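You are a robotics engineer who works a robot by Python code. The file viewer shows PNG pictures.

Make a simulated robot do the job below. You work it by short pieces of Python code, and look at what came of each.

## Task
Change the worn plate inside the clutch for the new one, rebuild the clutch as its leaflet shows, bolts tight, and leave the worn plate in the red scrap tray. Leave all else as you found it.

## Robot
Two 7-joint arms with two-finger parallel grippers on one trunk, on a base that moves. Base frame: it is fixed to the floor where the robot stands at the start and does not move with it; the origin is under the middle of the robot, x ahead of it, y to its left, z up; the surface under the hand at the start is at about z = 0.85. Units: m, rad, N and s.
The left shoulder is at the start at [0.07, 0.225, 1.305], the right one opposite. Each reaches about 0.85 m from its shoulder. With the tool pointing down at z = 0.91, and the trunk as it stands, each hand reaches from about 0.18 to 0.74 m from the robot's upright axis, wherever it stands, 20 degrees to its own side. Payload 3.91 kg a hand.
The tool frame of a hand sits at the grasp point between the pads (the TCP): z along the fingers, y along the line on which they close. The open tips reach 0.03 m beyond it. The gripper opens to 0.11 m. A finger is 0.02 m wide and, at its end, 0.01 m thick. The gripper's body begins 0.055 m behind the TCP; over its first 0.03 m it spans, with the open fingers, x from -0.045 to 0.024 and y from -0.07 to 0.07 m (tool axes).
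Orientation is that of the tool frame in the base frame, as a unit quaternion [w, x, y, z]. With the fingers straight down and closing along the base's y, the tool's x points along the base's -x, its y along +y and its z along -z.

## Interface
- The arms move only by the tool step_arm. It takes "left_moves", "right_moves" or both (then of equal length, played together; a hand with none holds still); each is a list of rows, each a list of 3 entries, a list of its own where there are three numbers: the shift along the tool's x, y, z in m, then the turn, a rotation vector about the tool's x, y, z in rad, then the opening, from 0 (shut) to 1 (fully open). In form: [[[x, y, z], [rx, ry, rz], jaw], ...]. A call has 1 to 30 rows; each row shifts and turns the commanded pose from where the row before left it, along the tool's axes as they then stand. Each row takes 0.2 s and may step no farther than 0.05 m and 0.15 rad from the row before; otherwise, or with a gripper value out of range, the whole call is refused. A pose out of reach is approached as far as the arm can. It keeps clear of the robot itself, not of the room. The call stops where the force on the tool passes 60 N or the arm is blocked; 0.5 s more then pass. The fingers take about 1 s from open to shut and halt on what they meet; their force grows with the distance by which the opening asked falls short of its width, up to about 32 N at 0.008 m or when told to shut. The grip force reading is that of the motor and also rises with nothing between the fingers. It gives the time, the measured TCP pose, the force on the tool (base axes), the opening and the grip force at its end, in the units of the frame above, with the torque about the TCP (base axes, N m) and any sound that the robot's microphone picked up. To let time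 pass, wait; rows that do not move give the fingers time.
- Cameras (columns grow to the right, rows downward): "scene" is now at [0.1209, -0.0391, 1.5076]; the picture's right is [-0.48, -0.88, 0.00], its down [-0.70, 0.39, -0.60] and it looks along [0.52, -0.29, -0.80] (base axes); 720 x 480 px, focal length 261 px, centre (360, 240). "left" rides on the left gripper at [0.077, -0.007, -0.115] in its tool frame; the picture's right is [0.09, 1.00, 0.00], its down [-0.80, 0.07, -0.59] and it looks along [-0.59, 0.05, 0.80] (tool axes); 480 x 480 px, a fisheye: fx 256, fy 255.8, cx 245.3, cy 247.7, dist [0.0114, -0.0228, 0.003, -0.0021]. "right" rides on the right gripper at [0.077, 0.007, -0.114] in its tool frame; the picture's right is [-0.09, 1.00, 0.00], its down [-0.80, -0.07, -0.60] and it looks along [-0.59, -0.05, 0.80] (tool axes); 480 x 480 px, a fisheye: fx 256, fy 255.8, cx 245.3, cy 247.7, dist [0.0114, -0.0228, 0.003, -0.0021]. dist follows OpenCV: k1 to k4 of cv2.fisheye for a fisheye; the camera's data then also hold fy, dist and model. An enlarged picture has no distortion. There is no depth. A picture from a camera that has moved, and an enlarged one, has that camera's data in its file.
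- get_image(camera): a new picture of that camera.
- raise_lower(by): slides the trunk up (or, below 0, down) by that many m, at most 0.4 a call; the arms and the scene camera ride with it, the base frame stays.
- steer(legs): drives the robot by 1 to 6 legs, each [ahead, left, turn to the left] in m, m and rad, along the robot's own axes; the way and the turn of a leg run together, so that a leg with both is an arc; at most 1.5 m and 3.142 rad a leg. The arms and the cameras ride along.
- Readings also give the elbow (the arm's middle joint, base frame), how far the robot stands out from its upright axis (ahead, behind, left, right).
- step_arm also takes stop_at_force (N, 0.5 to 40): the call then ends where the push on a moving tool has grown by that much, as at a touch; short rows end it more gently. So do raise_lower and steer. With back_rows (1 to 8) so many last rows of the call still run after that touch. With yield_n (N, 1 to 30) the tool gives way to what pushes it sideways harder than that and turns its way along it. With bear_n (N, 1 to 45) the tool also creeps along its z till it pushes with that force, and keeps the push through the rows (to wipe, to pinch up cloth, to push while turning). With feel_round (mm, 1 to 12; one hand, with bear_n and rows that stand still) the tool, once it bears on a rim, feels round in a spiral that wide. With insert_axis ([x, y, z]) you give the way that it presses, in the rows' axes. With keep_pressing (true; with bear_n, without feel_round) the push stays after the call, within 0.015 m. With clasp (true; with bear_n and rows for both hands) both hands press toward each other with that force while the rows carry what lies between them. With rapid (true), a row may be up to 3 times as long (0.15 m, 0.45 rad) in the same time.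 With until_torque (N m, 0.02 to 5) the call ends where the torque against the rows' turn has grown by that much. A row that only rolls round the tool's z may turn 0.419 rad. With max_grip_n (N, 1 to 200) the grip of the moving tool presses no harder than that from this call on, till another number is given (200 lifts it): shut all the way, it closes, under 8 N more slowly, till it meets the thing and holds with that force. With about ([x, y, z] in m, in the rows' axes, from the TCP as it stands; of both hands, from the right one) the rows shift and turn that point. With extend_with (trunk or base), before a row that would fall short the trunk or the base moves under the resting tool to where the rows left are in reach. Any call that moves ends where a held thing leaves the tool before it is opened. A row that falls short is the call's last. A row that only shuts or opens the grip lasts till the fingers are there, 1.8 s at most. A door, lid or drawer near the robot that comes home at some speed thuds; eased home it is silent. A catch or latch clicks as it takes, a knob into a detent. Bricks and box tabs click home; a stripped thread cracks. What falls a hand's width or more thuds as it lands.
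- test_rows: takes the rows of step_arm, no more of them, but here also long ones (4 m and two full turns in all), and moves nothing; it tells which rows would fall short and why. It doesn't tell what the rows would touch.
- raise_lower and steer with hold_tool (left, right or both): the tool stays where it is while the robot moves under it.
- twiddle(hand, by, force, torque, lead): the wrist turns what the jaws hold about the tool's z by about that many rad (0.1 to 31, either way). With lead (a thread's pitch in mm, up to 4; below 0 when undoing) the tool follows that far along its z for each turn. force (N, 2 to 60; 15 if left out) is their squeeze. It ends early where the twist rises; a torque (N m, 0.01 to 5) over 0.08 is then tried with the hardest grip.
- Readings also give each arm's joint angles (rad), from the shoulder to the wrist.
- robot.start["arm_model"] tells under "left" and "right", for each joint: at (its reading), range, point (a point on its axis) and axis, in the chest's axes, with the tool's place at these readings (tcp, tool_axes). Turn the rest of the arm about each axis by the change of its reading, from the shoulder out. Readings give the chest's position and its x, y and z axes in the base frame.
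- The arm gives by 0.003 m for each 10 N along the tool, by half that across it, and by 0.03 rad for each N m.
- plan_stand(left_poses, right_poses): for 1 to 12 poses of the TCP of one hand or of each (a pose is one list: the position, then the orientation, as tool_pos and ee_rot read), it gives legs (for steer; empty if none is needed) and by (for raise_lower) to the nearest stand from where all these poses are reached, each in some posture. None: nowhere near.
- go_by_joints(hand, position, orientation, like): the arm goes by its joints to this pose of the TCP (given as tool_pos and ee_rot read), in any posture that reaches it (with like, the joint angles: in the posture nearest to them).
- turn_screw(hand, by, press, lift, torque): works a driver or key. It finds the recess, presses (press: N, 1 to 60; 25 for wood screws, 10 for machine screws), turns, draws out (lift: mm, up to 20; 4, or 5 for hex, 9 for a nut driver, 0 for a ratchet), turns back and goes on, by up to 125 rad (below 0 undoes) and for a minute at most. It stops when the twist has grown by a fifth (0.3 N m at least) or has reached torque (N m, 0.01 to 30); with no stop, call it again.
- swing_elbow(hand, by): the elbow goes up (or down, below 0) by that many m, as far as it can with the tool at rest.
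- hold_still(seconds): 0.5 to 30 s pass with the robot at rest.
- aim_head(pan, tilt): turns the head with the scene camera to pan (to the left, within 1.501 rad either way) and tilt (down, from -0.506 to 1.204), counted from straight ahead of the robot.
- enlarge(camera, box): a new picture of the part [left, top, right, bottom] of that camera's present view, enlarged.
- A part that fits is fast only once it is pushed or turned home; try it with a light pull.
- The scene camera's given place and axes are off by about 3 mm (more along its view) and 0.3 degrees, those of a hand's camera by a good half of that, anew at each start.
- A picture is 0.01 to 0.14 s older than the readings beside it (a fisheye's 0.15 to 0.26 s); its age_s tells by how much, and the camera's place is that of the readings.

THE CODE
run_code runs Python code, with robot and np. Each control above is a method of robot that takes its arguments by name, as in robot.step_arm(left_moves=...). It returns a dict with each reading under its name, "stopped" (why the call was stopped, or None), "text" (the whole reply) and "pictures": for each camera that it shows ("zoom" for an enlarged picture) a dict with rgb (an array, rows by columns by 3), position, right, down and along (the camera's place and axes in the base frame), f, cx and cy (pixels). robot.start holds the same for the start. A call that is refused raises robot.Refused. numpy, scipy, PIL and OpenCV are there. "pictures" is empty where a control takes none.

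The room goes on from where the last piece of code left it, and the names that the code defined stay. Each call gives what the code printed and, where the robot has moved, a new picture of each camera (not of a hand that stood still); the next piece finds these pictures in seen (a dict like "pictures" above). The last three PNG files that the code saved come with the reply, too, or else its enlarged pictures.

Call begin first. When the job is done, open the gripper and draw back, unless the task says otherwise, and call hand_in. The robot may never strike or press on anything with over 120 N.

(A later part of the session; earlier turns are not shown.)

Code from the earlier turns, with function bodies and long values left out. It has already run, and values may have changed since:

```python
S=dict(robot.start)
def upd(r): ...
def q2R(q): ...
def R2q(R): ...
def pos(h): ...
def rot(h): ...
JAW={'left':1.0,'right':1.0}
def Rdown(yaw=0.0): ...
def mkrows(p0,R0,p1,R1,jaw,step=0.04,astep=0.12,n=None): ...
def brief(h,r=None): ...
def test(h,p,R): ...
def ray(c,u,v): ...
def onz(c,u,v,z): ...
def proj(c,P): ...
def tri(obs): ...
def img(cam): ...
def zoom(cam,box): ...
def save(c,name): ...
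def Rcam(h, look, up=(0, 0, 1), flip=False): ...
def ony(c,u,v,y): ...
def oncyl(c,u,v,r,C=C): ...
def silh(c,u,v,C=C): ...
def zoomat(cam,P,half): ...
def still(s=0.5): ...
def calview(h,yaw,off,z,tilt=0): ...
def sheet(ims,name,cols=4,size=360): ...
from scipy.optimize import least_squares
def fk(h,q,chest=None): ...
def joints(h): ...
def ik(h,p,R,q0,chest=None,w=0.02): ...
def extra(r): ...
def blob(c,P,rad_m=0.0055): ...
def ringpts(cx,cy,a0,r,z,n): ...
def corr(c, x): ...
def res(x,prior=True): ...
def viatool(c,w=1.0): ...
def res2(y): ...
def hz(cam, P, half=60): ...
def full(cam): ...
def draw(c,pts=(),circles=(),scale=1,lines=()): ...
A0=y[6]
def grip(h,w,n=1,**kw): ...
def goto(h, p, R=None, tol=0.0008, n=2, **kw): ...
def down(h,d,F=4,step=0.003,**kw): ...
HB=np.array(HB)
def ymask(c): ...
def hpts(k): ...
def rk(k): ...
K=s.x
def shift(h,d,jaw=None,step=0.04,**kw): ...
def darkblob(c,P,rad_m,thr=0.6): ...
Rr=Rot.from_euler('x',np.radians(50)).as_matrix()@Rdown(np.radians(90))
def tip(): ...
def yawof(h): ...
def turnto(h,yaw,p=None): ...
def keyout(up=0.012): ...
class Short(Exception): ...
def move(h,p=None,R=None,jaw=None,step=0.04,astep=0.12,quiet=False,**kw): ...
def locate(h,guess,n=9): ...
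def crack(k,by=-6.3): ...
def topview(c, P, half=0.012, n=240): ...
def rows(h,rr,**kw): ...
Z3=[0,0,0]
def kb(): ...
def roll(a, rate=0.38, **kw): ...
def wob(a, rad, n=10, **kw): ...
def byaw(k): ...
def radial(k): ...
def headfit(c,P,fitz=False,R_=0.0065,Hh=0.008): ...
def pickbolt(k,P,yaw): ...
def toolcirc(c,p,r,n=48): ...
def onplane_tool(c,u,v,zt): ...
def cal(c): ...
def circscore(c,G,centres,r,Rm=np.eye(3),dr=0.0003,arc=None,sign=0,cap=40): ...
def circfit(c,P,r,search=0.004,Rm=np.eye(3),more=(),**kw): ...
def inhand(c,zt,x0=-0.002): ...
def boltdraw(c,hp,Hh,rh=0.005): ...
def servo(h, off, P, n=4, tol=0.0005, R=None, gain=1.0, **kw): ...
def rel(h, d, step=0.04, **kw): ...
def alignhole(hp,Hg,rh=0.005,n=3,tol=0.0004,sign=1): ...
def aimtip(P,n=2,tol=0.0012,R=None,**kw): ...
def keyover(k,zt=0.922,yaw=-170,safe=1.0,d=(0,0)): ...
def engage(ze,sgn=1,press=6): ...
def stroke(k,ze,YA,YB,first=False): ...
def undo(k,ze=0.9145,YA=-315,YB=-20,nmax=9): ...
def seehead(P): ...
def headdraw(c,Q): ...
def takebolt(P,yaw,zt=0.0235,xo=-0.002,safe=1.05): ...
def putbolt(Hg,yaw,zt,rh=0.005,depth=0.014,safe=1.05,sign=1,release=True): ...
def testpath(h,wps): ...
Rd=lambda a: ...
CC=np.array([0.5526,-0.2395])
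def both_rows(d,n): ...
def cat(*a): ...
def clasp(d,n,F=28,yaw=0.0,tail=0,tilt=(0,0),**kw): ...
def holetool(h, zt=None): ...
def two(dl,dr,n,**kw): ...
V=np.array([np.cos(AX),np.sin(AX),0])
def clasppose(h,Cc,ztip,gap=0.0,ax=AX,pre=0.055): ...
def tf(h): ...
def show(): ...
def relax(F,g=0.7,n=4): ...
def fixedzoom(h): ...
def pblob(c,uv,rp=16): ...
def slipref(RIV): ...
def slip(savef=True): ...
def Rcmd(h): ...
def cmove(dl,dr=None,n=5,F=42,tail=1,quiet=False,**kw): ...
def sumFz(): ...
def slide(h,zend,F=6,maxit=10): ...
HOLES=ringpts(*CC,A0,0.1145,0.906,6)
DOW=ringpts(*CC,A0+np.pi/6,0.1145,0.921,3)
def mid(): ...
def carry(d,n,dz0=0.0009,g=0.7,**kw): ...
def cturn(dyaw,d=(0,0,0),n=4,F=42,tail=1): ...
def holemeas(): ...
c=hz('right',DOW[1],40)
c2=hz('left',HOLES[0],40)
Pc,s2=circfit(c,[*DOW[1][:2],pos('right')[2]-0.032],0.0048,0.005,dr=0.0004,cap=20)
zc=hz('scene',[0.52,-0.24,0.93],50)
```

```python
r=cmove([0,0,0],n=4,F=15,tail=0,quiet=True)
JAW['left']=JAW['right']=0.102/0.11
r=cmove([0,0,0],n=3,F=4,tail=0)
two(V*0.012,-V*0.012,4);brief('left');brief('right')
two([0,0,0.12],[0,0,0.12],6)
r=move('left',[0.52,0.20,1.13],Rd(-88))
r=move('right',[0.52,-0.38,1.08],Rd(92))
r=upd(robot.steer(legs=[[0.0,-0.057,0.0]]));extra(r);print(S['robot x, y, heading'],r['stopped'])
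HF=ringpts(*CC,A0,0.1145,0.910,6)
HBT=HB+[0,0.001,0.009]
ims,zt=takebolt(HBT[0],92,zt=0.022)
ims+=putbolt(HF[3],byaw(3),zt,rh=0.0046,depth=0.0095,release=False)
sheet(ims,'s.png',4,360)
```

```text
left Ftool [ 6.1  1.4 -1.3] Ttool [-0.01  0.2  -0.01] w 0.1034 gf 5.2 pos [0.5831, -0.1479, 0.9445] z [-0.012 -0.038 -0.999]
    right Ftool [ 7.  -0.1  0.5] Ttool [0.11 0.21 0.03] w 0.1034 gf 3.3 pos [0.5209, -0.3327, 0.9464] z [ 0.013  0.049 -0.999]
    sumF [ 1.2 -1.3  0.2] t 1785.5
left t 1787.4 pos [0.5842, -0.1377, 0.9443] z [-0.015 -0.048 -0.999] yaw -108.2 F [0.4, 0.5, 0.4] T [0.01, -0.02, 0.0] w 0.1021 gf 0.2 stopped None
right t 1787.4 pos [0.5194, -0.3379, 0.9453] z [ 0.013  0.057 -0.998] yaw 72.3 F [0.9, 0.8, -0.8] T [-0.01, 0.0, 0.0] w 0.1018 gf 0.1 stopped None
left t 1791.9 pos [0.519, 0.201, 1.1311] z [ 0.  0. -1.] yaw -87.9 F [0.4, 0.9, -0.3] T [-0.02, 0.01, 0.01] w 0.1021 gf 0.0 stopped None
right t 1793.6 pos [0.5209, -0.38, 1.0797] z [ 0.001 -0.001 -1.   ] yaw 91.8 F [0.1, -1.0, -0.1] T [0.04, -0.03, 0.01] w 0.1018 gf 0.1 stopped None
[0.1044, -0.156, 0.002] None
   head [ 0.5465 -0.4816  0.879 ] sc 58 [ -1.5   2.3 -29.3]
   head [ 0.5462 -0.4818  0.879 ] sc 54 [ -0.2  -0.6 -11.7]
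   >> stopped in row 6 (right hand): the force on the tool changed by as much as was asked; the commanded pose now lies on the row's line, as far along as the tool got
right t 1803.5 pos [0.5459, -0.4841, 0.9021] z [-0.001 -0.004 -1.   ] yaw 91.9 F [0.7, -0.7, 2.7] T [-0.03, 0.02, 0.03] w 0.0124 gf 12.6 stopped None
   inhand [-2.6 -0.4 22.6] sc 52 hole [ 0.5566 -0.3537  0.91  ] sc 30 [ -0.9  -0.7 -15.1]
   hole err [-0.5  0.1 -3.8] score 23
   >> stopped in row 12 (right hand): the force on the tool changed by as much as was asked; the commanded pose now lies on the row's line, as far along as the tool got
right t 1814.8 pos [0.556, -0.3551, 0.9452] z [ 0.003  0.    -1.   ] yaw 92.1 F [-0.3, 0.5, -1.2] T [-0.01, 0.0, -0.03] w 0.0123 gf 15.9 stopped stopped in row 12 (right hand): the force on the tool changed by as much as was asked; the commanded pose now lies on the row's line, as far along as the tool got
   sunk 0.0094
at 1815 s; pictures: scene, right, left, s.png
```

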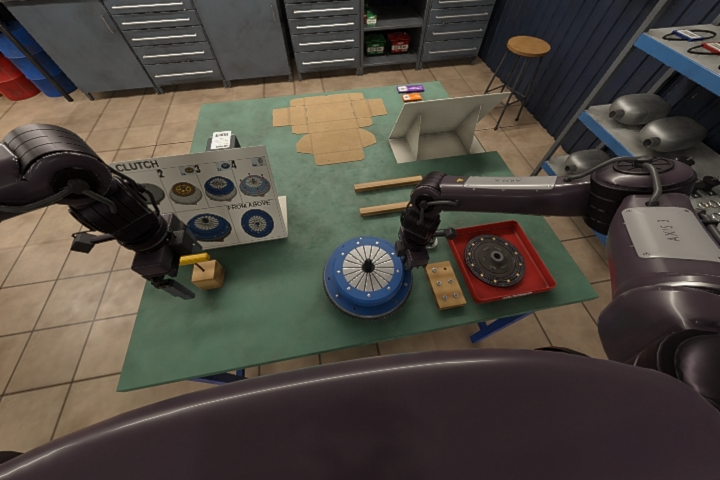

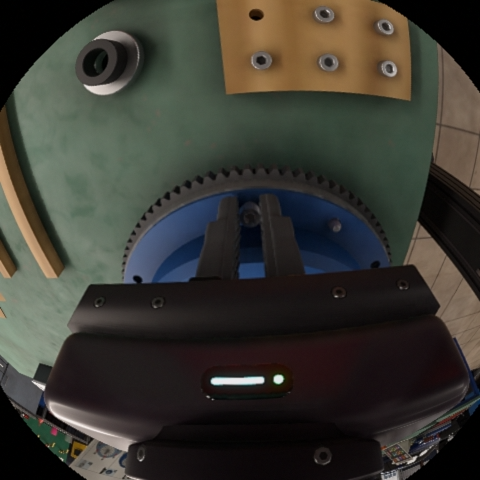

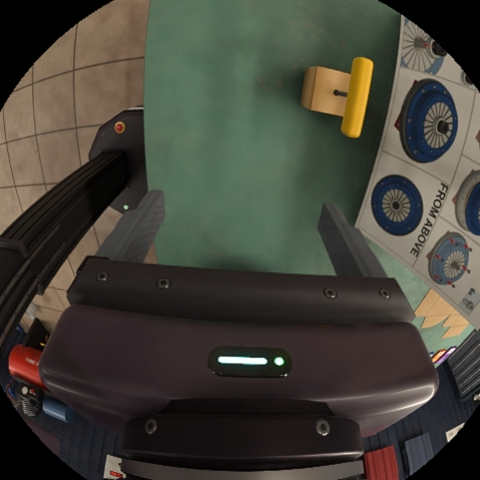

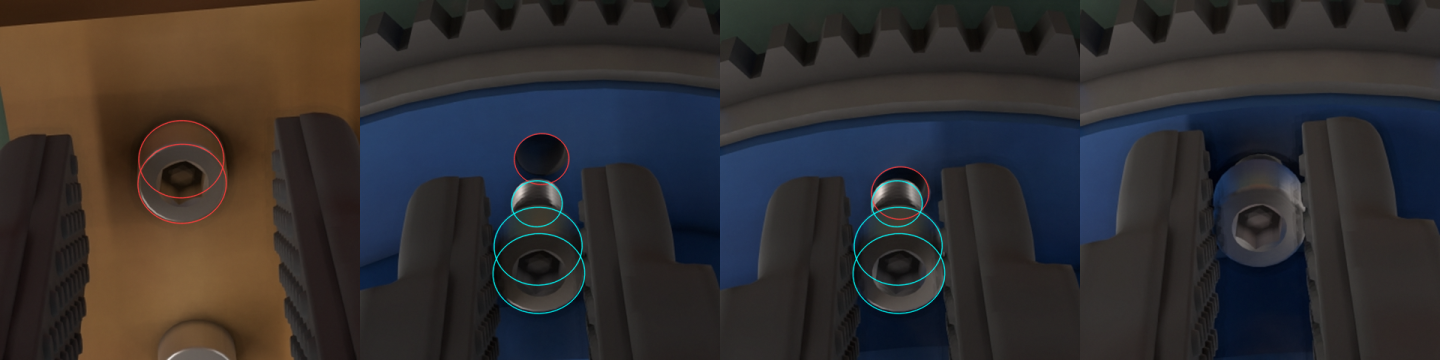

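```python
grip('right',0.024);rel('right',[0,0,0.02],step=0.01)
out=[]
for j,k in((1,4),(2,2)):
    ims,zt=takebolt(HBT[j],92,zt=0.022)
    ims+=putbolt(HF[k],byaw(k),zt,rh=0.0046,depth=0.0108);out+=ims
sheet(out,'s.png',4,330)
```

```text
head [ 0.5021 -0.4834  0.879 ] sc 62 [  1.1  -1.5 -29.5]
   head [ 0.503  -0.4827  0.879 ] sc 56 [  0.3  -0.2 -11. ]
right t 1825.9 pos [0.5014, -0.4853, 0.9024] z [-0.001 -0.001 -1.   ] yaw 91.9 F [0.2, -0.5, 2.4] T [0.01, 0.0, 0.02] w 0.0124 gf 12.2 stopped None
   inhand [-1.8 -0.3 22.7] sc 56 hole [ 0.6531 -0.2943  0.91  ] sc 33 [ -0.6   1.1 -14.8]
   hole err [-0.5 -0.4 -4.9] score 33
   hole err [-0.5 -0.4 -5. ] score 33
   hole err [ 0.5  0.2 -4. ] score 31
   >> stopped in row 12 (right hand): the force on the tool changed by as much as was asked; the commanded pose now lies on the row's line, as far along as the tool got
right t 1840.7 pos [0.6546, -0.2951, 0.9461] z [ 0.001  0.006 -1.   ] yaw 152.0 F [-1.2, -0.3, -0.9] T [0.01, 0.03, 0.02] w 0.0123 gf 15.9 stopped stopped in row 12 (right hand): the force on the tool changed by as much as was asked; the commanded pose now lies on the row's line, as far along as the tool got
   sunk 0.0086
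   head [ 0.4567 -0.4836  0.879 ] sc 61 [  3.6   1.1 -27.5]
   head [ 0.4569 -0.4841  0.879 ] sc 55 [  0.    0.4 -11.8]
   >> stopped in row 6 (right hand): the force on the tool changed by as much as was asked; the commanded pose now lies on the row's line, as far along as the tool got
right t 1853.4 pos [0.4569, -0.4853, 0.9036] z [-0.003 -0.    -1.   ] yaw 91.9 F [0.0, -0.3, 0.2] T [0.0, 0.03, 0.01] w 0.0118 gf 13.6 stopped None
   inhand [-1.6 -0.3 23.3] sc 63 hole [ 0.4565 -0.2997  0.91  ] sc 12 [ -0.2   0.5 -16. ]
   hole err [ 3.4 -2.4 -2.4] score 7
   hole err [-2.4  5.4 -4.7] score 6
   hole err [-2.4 -2.2 -2. ] score 8
   hole err [ 4.1 -3.5 -2.9] score 9
   >> stopped in row 11 (right hand): the force on the tool changed by as much as was asked; the commanded pose now lies on the row's line, as far along as the tool got
right t 1869.6 pos [0.4536, -0.3009, 0.945] z [ 0.001 -0.002 -1.   ] yaw 32.2 F [0.9, 0.4, -0.9] T [0.05, -0.02, -0.04] w 0.0118 gf 13.5 stopped stopped in row 11 (right hand): the force on the tool changed by as much as was asked; the commanded pose now lies on the row's line, as far along as the tool got
   sunk 0.0103
at 1871 s; pictures: scene, right, s.png
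```

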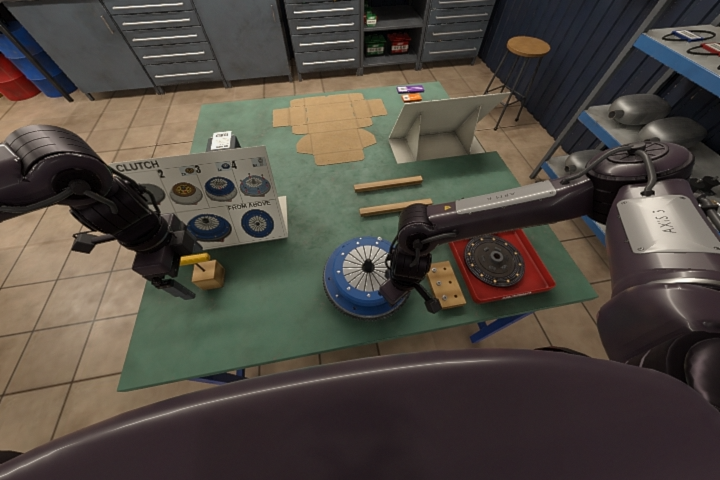

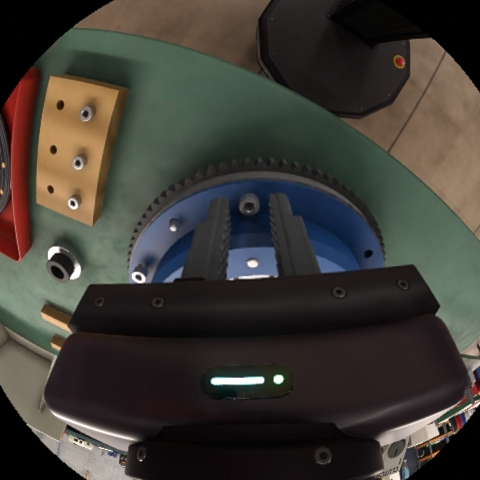

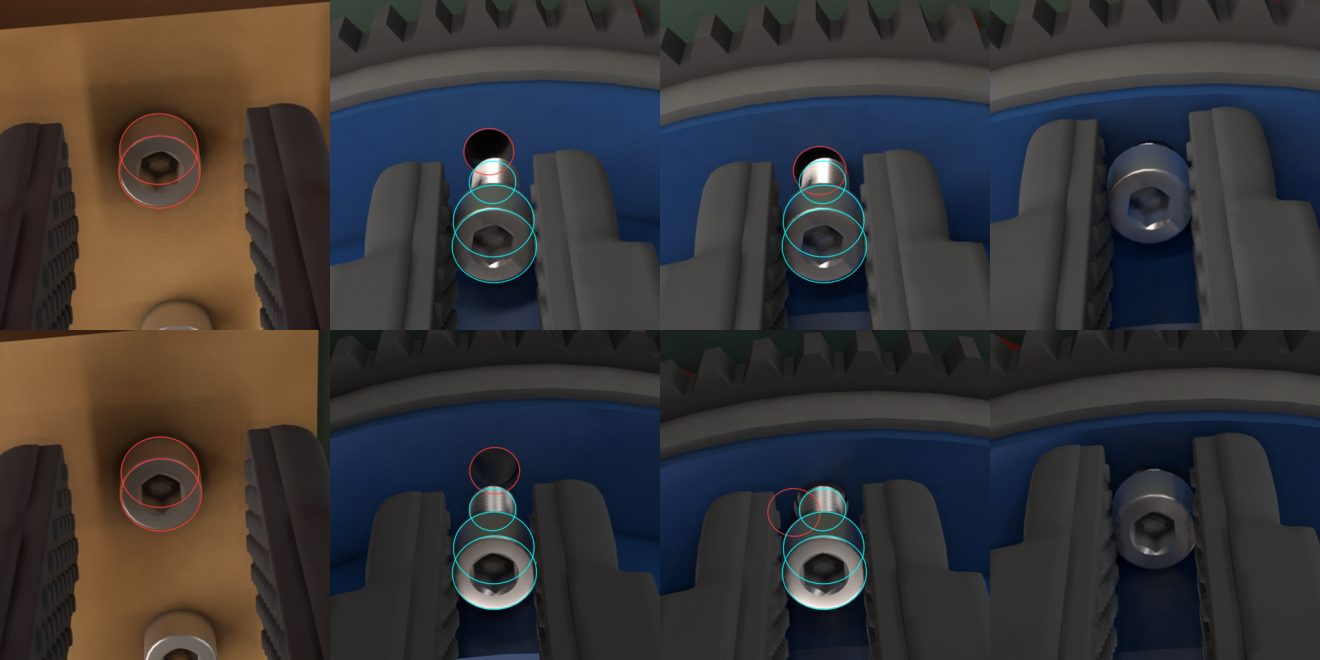

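```python
_circfit=circfit
def circfit(c,P,r,search=0.004,Rm=np.eye(3),more=(),**kw):
    if kw.get('sign')==2:
        rgb=c['rgb'].astype(np.float32);g=np.clip((rgb[...,2]-rgb[...,0])*1.0,0,255)
        c=dict(c);c['rgb']=np.repeat(g[...,None],3,2);kw['sign']=1;kw['cap']=25;kw['dr']=0.0004
    return _circfit(c,P,r,search,Rm,more,**kw)
def alignhole(hp,Hg,rh=0.005,n=3,tol=0.0004,sign=1):
    for i in range(n):
        still();c=hz('right',pos('right')+[0,0,-0.045],40)
        a0=np.arctan2(c['tR'][1,0],c['tR'][0,0])
        Hh,sc=circfit(c,Hg,rh,0.0025,sign=sign,arc=a0+np.linspace(-1.5,1.5,40))
        e=Hh-(c['tp']+c['tR']@(hp+[0,0,0.022]));print('   hole err',(e*1000).round(1),'score %.0f'%sc)
        if sc<12 or np.linalg.norm(e[:2])>0.0035: save(boltdraw(c,hp,Hh,rh),'s.png');raise Short('hole unsure')
        if np.linalg.norm(e[:2])<tol: break
        if i<n-1: rel('right',[e[0],e[1],0])
    return c,Hh,e
out=[]
for j,k in((3,5),(4,0)):
    ims,zt=takebolt(HBT[j],92,zt=0.0225)
    ims+=putbolt(HF[k],byaw(k),zt,rh=0.0046,depth=0.0108,sign=2);out+=ims
sheet(out,'s.png',4,330)
```

```text
head [ 0.545 -0.447  0.879] sc 61 [  0.6  -0.5 -29.7]
   head [ 0.5452 -0.4462  0.879 ] sc 51 [  0.2  -0.3 -11.5]
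right t 1880.8 pos [0.5453, -0.4486, 0.9021] z [-0.004 -0.001 -1.   ] yaw 91.9 F [0.6, 0.7, 1.4] T [0.01, -0.02, -0.01] w 0.0121 gf 14.6 stopped None
   inhand [-2.2 -0.4 22.8] sc 59 hole [ 0.6491 -0.1794  0.91  ] sc 25 [ -1.   -0.1 -14.4]
   hole err [ 0.6 -0.6 -4.2] score 25
   hole err [-0.2 -0.4 -4.2] score 25
   >> stopped in row 11 (right hand): the force on the tool changed by as much as was asked; the commanded pose now lies on the row's line, as far along as the tool got
right t 1895.5 pos [0.6517, -0.1776, 0.9475] z [-0.006  0.    -1.   ] yaw -148.1 F [-1.9, 1.1, -0.9] T [0.06, 0.04, 0.0] w 0.0121 gf 15.0 stopped stopped in row 11 (right hand): the force on the tool changed by as much as was asked; the commanded pose now lies on the row's line, as far along as the tool got
   sunk 0.0073
   head [ 0.5002 -0.4473  0.879 ] sc 61 [  0.5  -1.2 -29.1]
   head [ 0.5012 -0.4472  0.879 ] sc 55 [  1.2   0.7 -12.3]
   >> stopped in row 7 (right hand): the force on the tool changed by as much as was asked; the commanded pose now lies on the row's line, as far along as the tool got
right t 1910.7 pos [0.5008, -0.4492, 0.9025] z [-0.     0.008 -1.   ] yaw 92.3 F [-0.5, -0.1, 0.6] T [0.02, 0.01, 0.02] w 0.0117 gf 12.8 stopped None
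   inhand [-1.3 -0.3 23. ] sc 49 hole [ 0.5486 -0.1256  0.91  ] sc 25 [ -0.8  -1.5 -16. ]
   hole err [ 0.8  0.2 -3.9] score 25
   hole err [-0.5  0.1 -4.7] score 25
   >> stopped in row 11 (right hand): the force on the tool changed by as much as was asked; the commanded pose now lies on the row's line, as far along as the tool got
right t 1928.8 pos [0.5477, -0.1244, 0.9447] z [-0.004 -0.001 -1.   ] yaw -88.1 F [-0.6, -1.0, -0.8] T [-0.04, 0.05, -0.02] w 0.0117 gf 13.0 stopped stopped in row 11 (right hand): the force on the tool changed by as much as was asked; the commanded pose now lies on the row's line, as far along as the tool got
   sunk 0.0103
at 1930 s; pictures: scene, right, s.png
```

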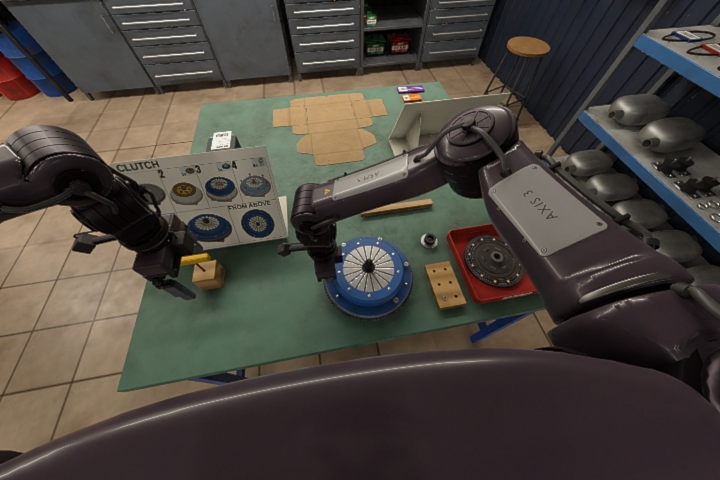

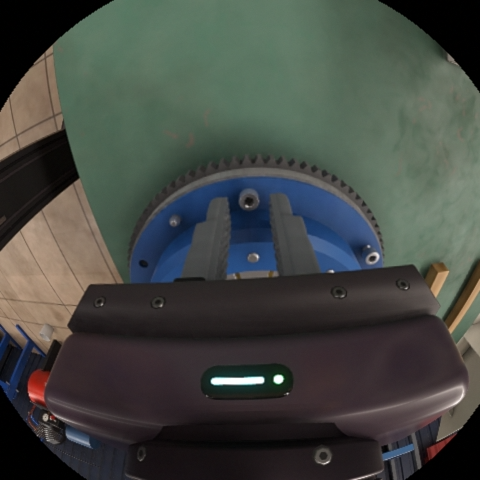

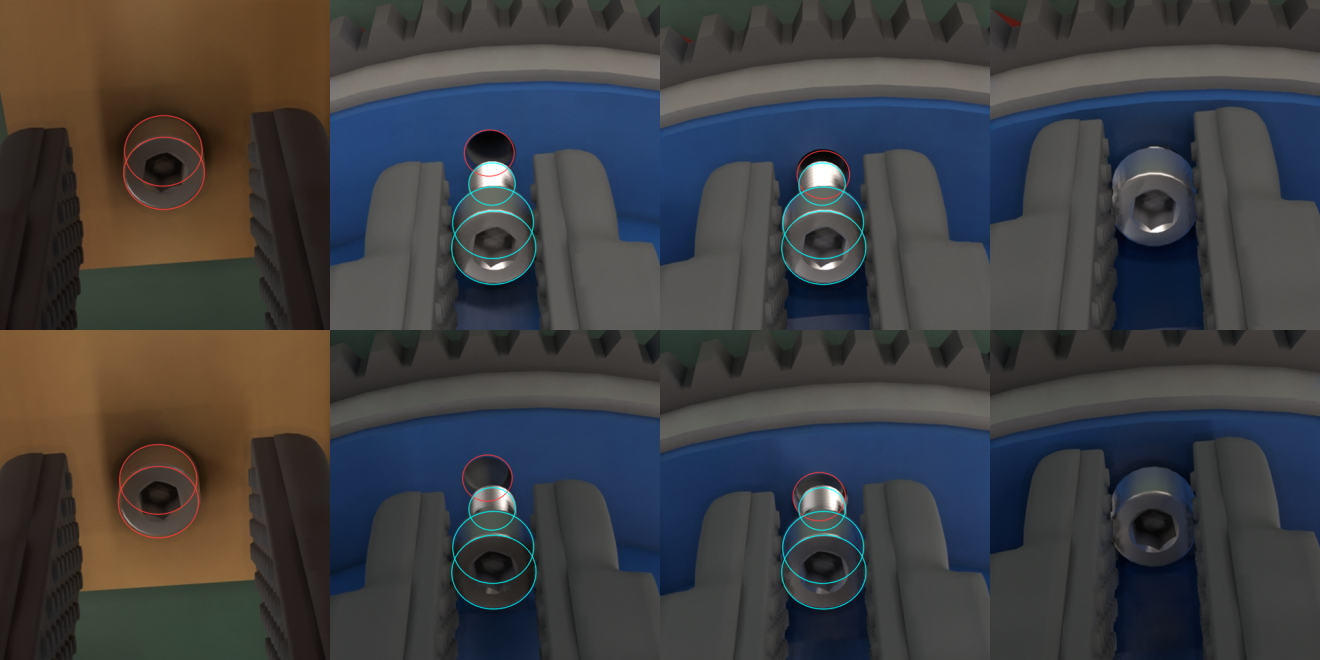

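```python
ims,zt=takebolt(HBT[5],92,zt=0.0225)
ims+=putbolt(HF[1],byaw(1),zt,rh=0.0046,depth=0.0108,sign=2)
rel('right',[0,0,0.10]);turnto('right',92,np.array([0.52,-0.48,1.10]))
vk=[]
for p,yaw in [([0.625,0.23,1.09],-10),([0.626,0.21,1.09],-88)]:
    turnto('left',yaw,np.array(p));still();vk.append(hz('left',[0.627,0.229,0.96],85))
cons=[ymask(c) for c in vk]
def rk2(k4): return rk(np.r_[k4,K[4:]])
s=least_squares(rk2,K[:4],x_scale=0.001);K2=s.x;print(K2.round(4),np.degrees(K2[3]),s.fun.std(),K[:4])
sheet(ims+vk,'s.png',3,400)
```

```text
head [ 0.4557 -0.4504  0.879 ] sc 60 [  0.6  -1.7 -28.6]
   head [ 0.4543 -0.449   0.879 ] sc 52 [  0.2   0.7 -12.1]
right t 1944.9 pos [0.4547, -0.451, 0.9022] z [ 0.001  0.004 -1.   ] yaw 91.8 F [0.6, -1.1, 2.8] T [-0.06, -0.01, -0.02] w 0.0119 gf 12.7 stopped None
   inhand [-0.8 -0.4 22.9] sc 61 hole [ 0.4515 -0.1861  0.91  ] sc 24 [ -0.3  -2.2 -15.8]
   hole err [ 0.5  0.8 -3.5] score 24
   hole err [-0.1 -0.5 -5.3] score 24
   >> stopped in row 12 (right hand): the force on the tool changed by as much as was asked; the commanded pose now lies on the row's line, as far along as the tool got
right t 1963.6 pos [0.4511, -0.1854, 0.9451] z [-0.001  0.004 -1.   ] yaw -28.0 F [-0.1, 0.2, -1.8] T [0.0, -0.01, -0.03] w 0.0117 gf 12.9 stopped stopped in row 12 (right hand): the force on the tool changed by as much as was asked; the commanded pose now lies on the row's line, as far along as the tool got
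   sunk 0.0098
[0.6265 0.2333 0.9769 1.6064] 92.04118627143536 1.0544187072123843 [0.62768387 0.23353622 0.97599877 1.60496041]
at 1980 s; pictures: scene, right, left, s.png
```

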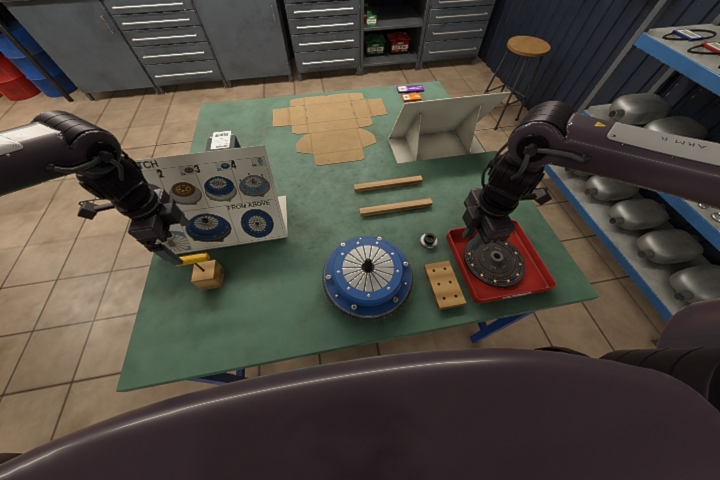

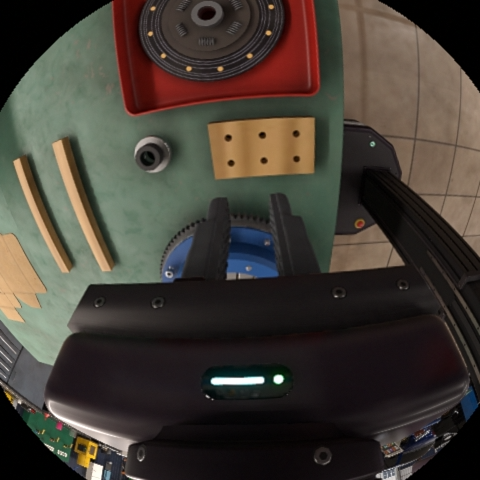

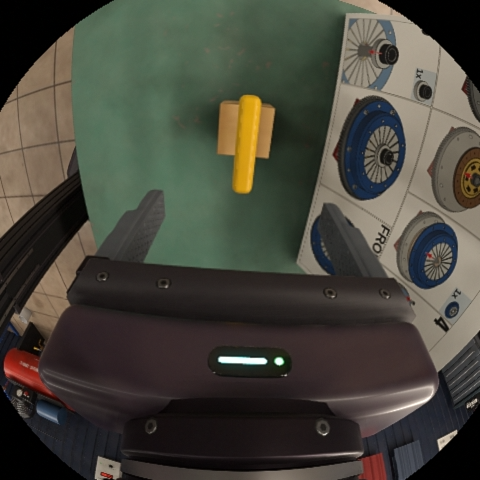

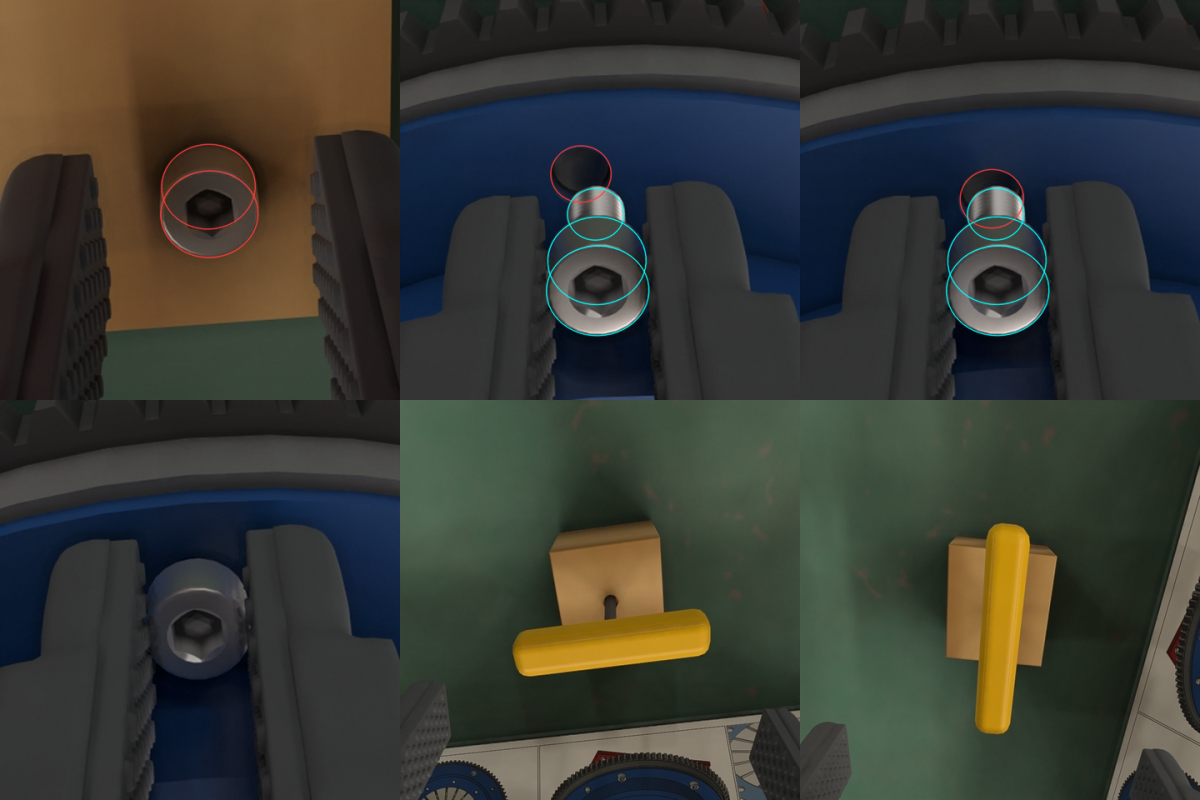

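```python
RK=Rdown(K2[3]-np.pi);JAW['left']=0.05/0.11
r=move('left',[0.6263,0.2328,1.03],RK)
r=move('left',[0.6263,0.2328,0.976],RK,step=0.005,stop_at_force=5)
grip('left',0.0,max_grip_n=200);still();brief('left');KEYHOME=(pos('left').copy(),rot('left').copy())
r=rel('left',[0,0,0.07],step=0.005,stop_at_force=8);assert not r['stopped']
rel('left',[0,0,0.06])
r=move('left',[0.52,-0.08,1.13],Rd(-90))
JAW['right']=0.6
r=move('right',[0.52,-0.36,1.11],Rr)
r=move('right',[0.52,-0.27,1.06],Rr);still()
def tipcal(yaws=(-90,-180,-270,-180,-90,-5)):
    vt=[]
    for yaw in yaws:
        turnto('left',yaw,np.array([0.52,-0.08,1.13]));still()
        c=hz('right',[0.52,-0.08,1.04],45);c['lp']=pos('left');c['lR']=rot('left');c['yaw']=yaw;vt.append(c)
    return vt
vt=tipcal()
sheet([draw(c,[c['lp']+c['lR']@[0,0,t] for t in(0.04,0.08,0.12)]) for c in vt],'s.png',3,480)
```

```text
left t 1980.9 pos [0.625, 0.2319, 1.0299] z [-0.001 -0.001 -1.   ] yaw -88.2 F [0.5, 0.4, -0.6] T [0.01, 0.0, 0.0] w 0.0497 gf 0.1 stopped None
left t 1983.6 pos [0.6286, 0.2347, 0.9766] z [ 0.003 -0.003 -1.   ] yaw -87.6 F [0.2, -0.7, -0.3] T [-0.02, 0.03, 0.05] w 0.0497 gf 0.0 stopped None
left t 1985.4 pos [0.6285, 0.2344, 0.9762] z [-0.001  0.001 -1.   ] yaw -87.6 F [-1.3, -1.1, 1.0] T [-0.05, 0.07, -0.02] w 0.0172 gf 32.2 stopped None
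left t 1993.3 pos [0.5223, -0.0776, 1.131] z [ 0.001  0.001 -1.   ] yaw -90.0 F [0.0, -0.8, -1.6] T [-0.01, -0.02, 0.02] w 0.0172 gf 32.9 stopped None
right t 1995.4 pos [0.5201, -0.3594, 1.1118] z [-0.002  0.768 -0.64 ] yaw 90.2 F [-0.2, -0.3, -0.5] T [0.01, 0.03, 0.01] w 0.0657 gf 0.1 stopped None
right t 1996.5 pos [0.521, -0.2691, 1.0579] z [ 0.004  0.765 -0.645] yaw 89.6 F [0.6, 0.7, -0.4] T [-0.03, 0.0, -0.01] w 0.0657 gf 0.1 stopped None
at 2015 s; pictures: scene, right, left, s.png
```

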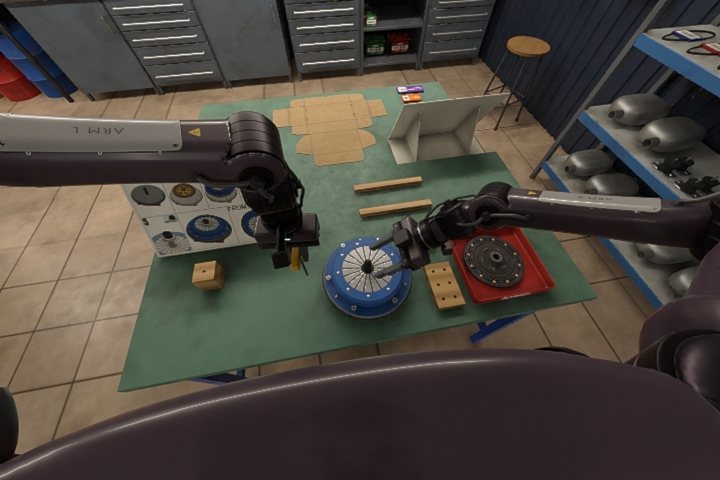

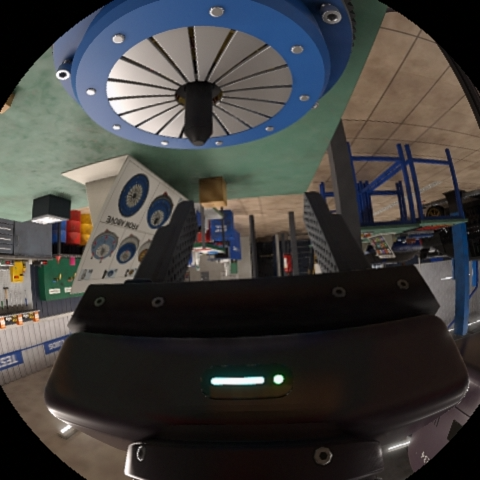

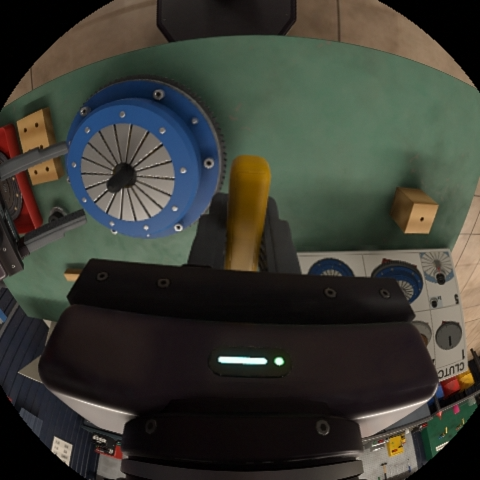

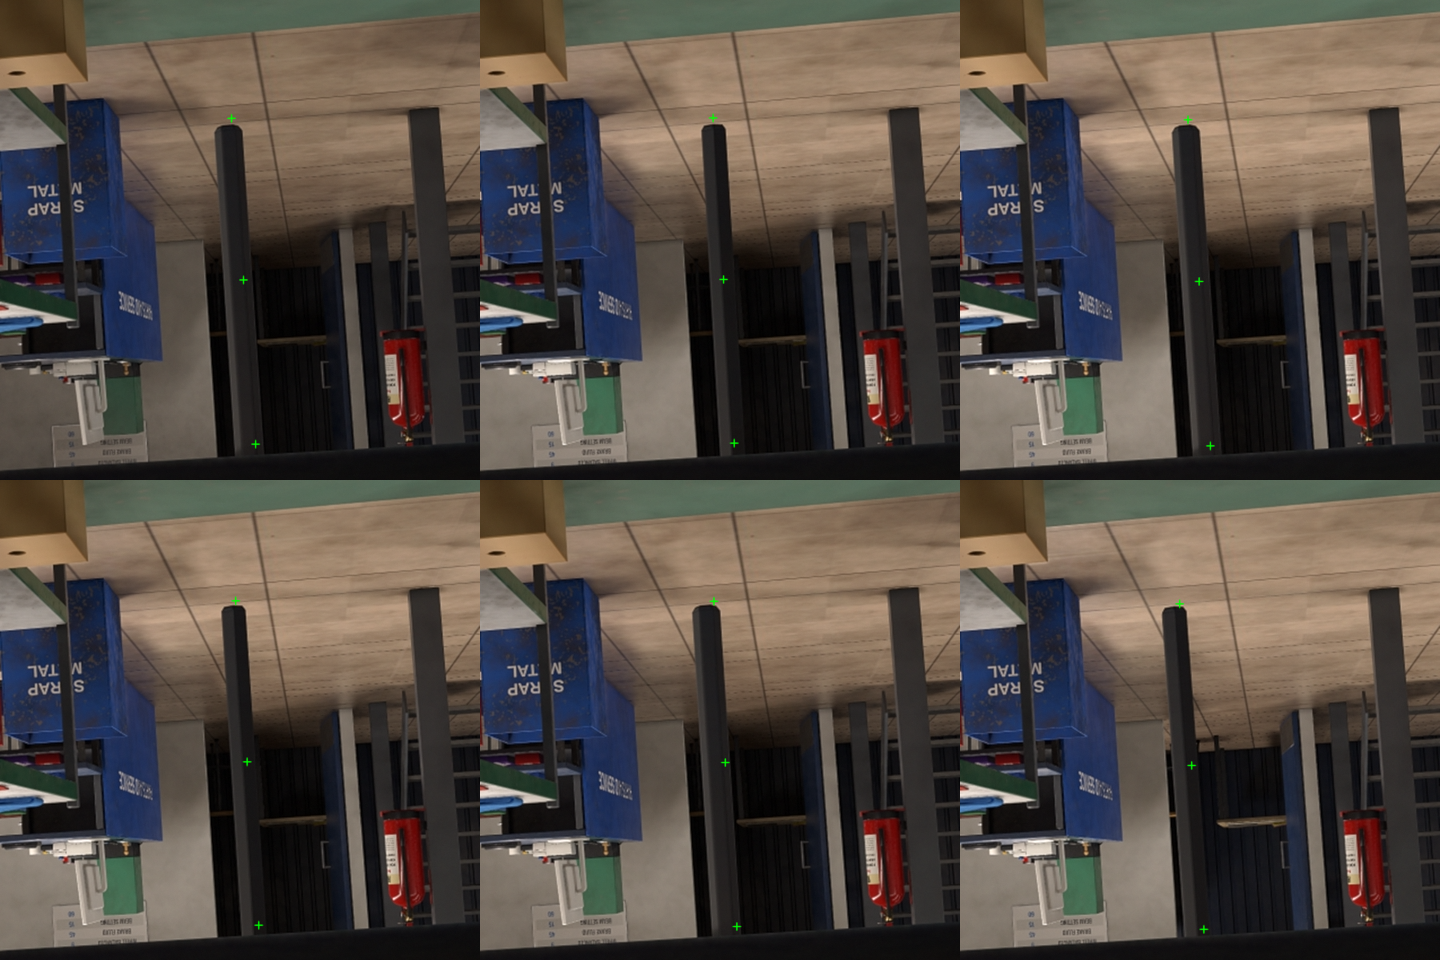

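```python
TIP=np.array([-0.0006,0.0003,0.120])
r=move('right',[0.52,-0.36,1.12],Rr)
r=move('right',[0.48,-0.52,1.12],Rd(90))
turnto('left',-90,np.array([0.55,-0.02,1.14]))
r=upd(robot.steer(legs=[[0.0,-0.162,0.0]]));extra(r);print(S['robot x, y, heading'],r['stopped'])
r=upd(robot.raise_lower(by=0.025));print(S['trunk travel left (down, up)'])
BL=np.array([[0.5483,-0.1255,0.916],[0.4514,-0.1860,0.916],[0.4556,-0.3001,0.916],[0.5564,-0.3536,0.916],[0.6535,-0.2932,0.916],[0.6495,-0.1790,0.916]])
RNG={0:(-315,-20),1:(-315,-25),2:(-335,-45),3:(-335,-45),4:(-335,-45),5:(-330,-35)}
def Tz(): return S['left_ft_torque'][2]
def dstroke(k,ze,first=False,rate=0.38,tq=0.25):
    YA,YB=RNG[k]
    if not first:
        rel('left',[0,0,max(0.003,ze+0.0085-tip()[2])],step=0.003,stop_at_force=10)
        roll(YB-yawof('left'));rel('left',[0,0,-0.002])
    if not engage(ze,sgn=-1): return None,None
    y0_=yawof('left');fs=[]
    for part in(2,1):
        r=roll((YA-yawof('left'))/part,rate=rate,bear_n=6,until_torque=tq);fs.append(S['left_force'][:2])
        if r['stopped']: break
    print(' turned %.0f'%(y0_-yawof('left')),end='');kb()
    f=np.mean(fs,0)
    if not r['stopped'] and np.linalg.norm(f)>1.2: rel('left',[*(f*0.0004),0])
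    return tip()[2],r['stopped']
k=3;ze=0.9178
keyover(k,zt=ze+0.0065,yaw=RNG[k][1])
for i in range(3):
    z_,st=dstroke(k,ze,i==0)
    if z_ is None or st: break
    ze=z_
z=hz('scene',BL[k]+[0,0,0.005],40)
```

```text
right t 2016.0 pos [0.5197, -0.3588, 1.1193] z [ 0.002  0.763 -0.646] yaw 89.9 F [-0.9, 1.0, 0.1] T [-0.02, 0.0, -0.02] w 0.0657 gf 0.1 stopped None
right t 2018.6 pos [0.4818, -0.5202, 1.1184] z [ 0.001  0.001 -1.   ] yaw 90.5 F [-0.2, -0.1, -0.3] T [0.0, 0.01, -0.01] w 0.0657 gf 0.2 stopped None
[0.1061, -0.3198, 0.007] None
[-0.934, 0.006]
over 3 tip [ 0.5564 -0.3525  0.9241] aim [ 0.5564 -0.3536]
   engage [0.9188] True turned 290   t 2033.7 tip [ 0.5563 -0.3539  0.9184] yaw -335.2 F [-0.8, -0.4, 5.1] T [0.0, 0.1, -0.02] j [ 1.93 -0.29 -2.57  1.5  -0.47  0.4  -2.44]
   engage [0.9206 0.9195] True turned 260   t 2046.6 tip [ 0.5549 -0.3541  0.9176] yaw -335.0 F [0.1, 0.0, 2.0] T [0.08, 0.03, -0.01] j [ 1.93 -0.3  -2.58  1.51 -0.47  0.41 -2.43]
   engage [0.9188] True turned 290   t 2057.4 tip [ 0.5553 -0.3535  0.9175] yaw -335.2 F [0.5, 0.8, 4.9] T [0.12, -0.08, 0.0] j [ 1.93 -0.3  -2.57  1.51 -0.47  0.4  -2.43]
at 2057 s; pictures: scene, right, left, 1641_zoom.png
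```

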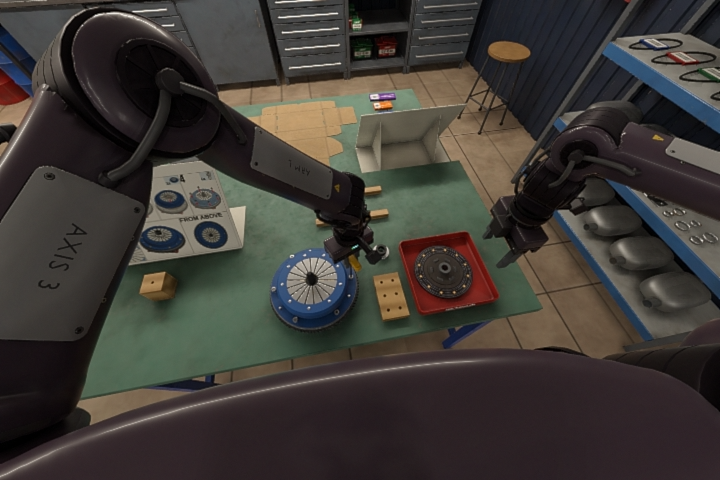

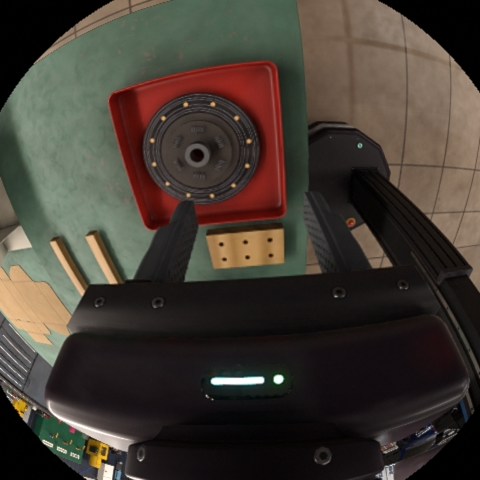

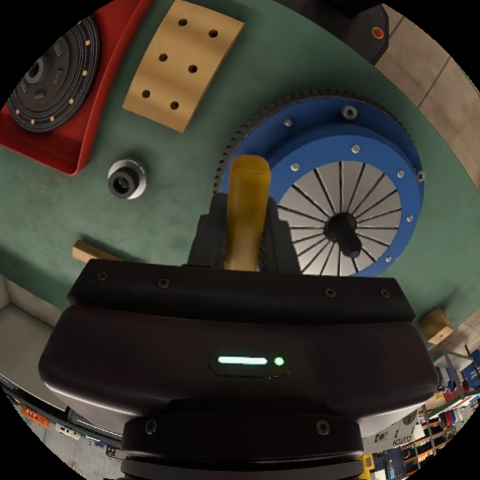

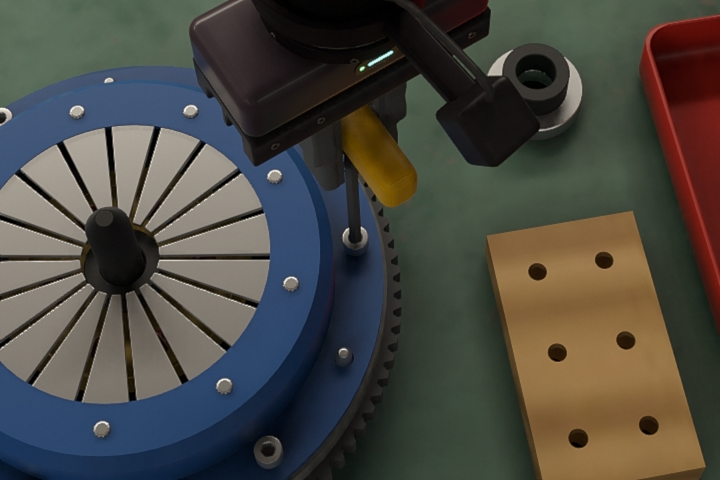

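```python
for i in range(4):
    z_,st=dstroke(k,ze,False,rate=0.25)
    if z_ is None or st: break
    ze=z_
z=hz('scene',BL[k]+[0,0,0.005],40)
```

```text
engage [0.92   0.9145] True turned 260   t 2071.6 tip [ 0.5558 -0.3538  0.9137] yaw -335.0 F [1.3, 0.1, 5.9] T [-0.02, -0.06, 0.02] j [ 1.91 -0.3  -2.57  1.49 -0.48  0.4  -2.44]
   engage [0.9171 0.9158 0.9183 0.9134] True turned 190   t 2090.5 tip [ 0.5556 -0.3539  0.9126] yaw -334.9 F [0.3, -0.2, 6.7] T [-0.03, -0.01, -0.03] j [ 1.91 -0.29 -2.57  1.5  -0.48  0.39 -2.44]
   engage [0.9165 0.9155 0.9156 0.9134] True   >> stopped in row 4 (left hand): the torque grew by the amount asked; the commanded pose is now the measured one
 turned 139   t 2108.5 tip [ 0.5553 -0.3544  0.9134] yaw -284.7 F [-0.8, -0.5, -0.2] T [-0.05, 0.07, 0.03] j [ 1.86 -0.23 -2.5   1.48 -0.58  0.36 -1.64]
at 2109 s; pictures: scene, left, 1669_zoom.png
```

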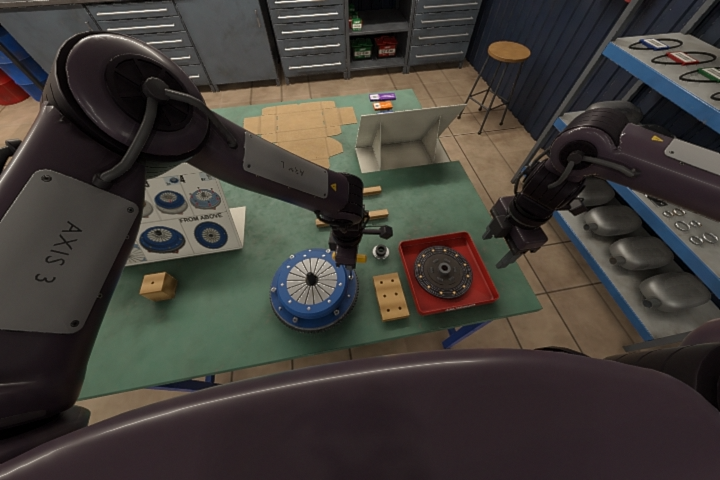

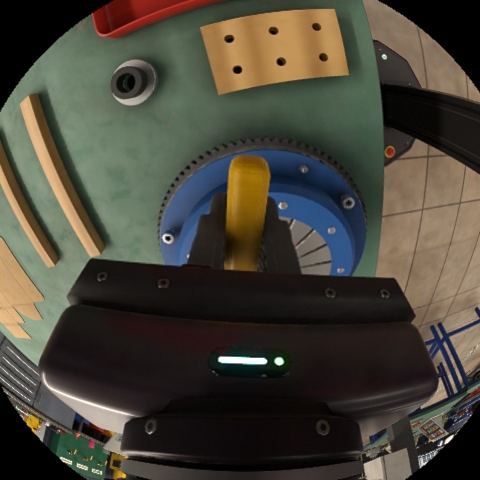

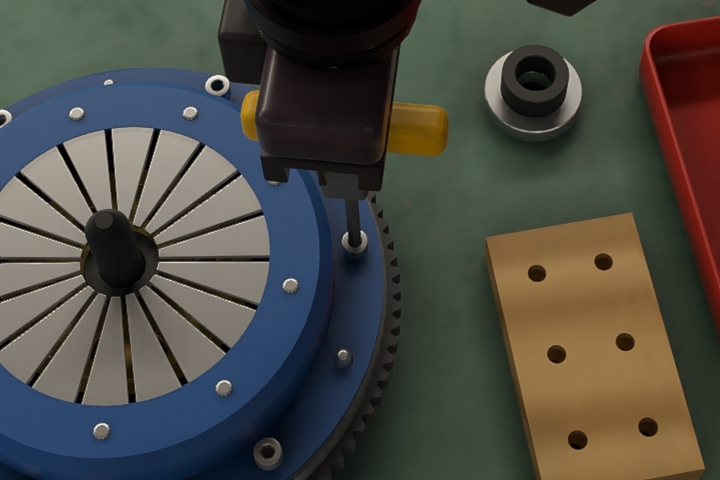

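```python
def nudge(a,press=9):
    r=rows('left',[(Z3,[0,0,-np.radians(a)])]+[(Z3,Z3)]*3,about=list(map(float,TIP)),bear_n=press)
    print('   yaw %.1f Tz %.2f w %.4f gf %.1f'%(yawof('left'),Tz(),S['left_gripper_width'],S['left_finger_force']),S['left_force'],'tipz %.4f'%tip()[2]);return r
for i in range(14):
    nudge(-2)
    if Tz()>0.6 or S['left_gripper_width']>0.0185: break
```

```text
yaw -286.5 Tz 0.06 w 0.0174 gf 31.4 [-1.8, 0.5, 9.7] tipz 0.9133
   yaw -288.0 Tz 0.25 w 0.0174 gf 31.5 [-0.8, -0.3, 9.0] tipz 0.9133
   yaw -289.6 Tz 0.46 w 0.0174 gf 32.0 [-2.8, 0.7, 7.9] tipz 0.9133
   yaw -291.5 Tz 0.49 w 0.0174 gf 32.0 [-2.6, 0.9, 7.6] tipz 0.9133
   yaw -293.7 Tz 0.49 w 0.0174 gf 31.9 [-2.4, 0.1, 9.1] tipz 0.9133
   yaw -295.6 Tz 0.54 w 0.0174 gf 32.3 [-2.1, 0.8, 8.3] tipz 0.9132
   yaw -297.6 Tz 0.53 w 0.0174 gf 32.0 [-2.3, 0.1, 10.2] tipz 0.9132
   yaw -299.6 Tz 0.53 w 0.0175 gf 32.2 [-1.7, 1.4, 7.6] tipz 0.9132
   yaw -301.6 Tz 0.57 w 0.0175 gf 31.8 [-3.2, 0.3, 10.2] tipz 0.9132
   yaw -303.4 Tz 0.61 w 0.0175 gf 31.9 [-3.1, 0.6, 8.5] tipz 0.9132
at 2119 s; pictures: scene, left
```

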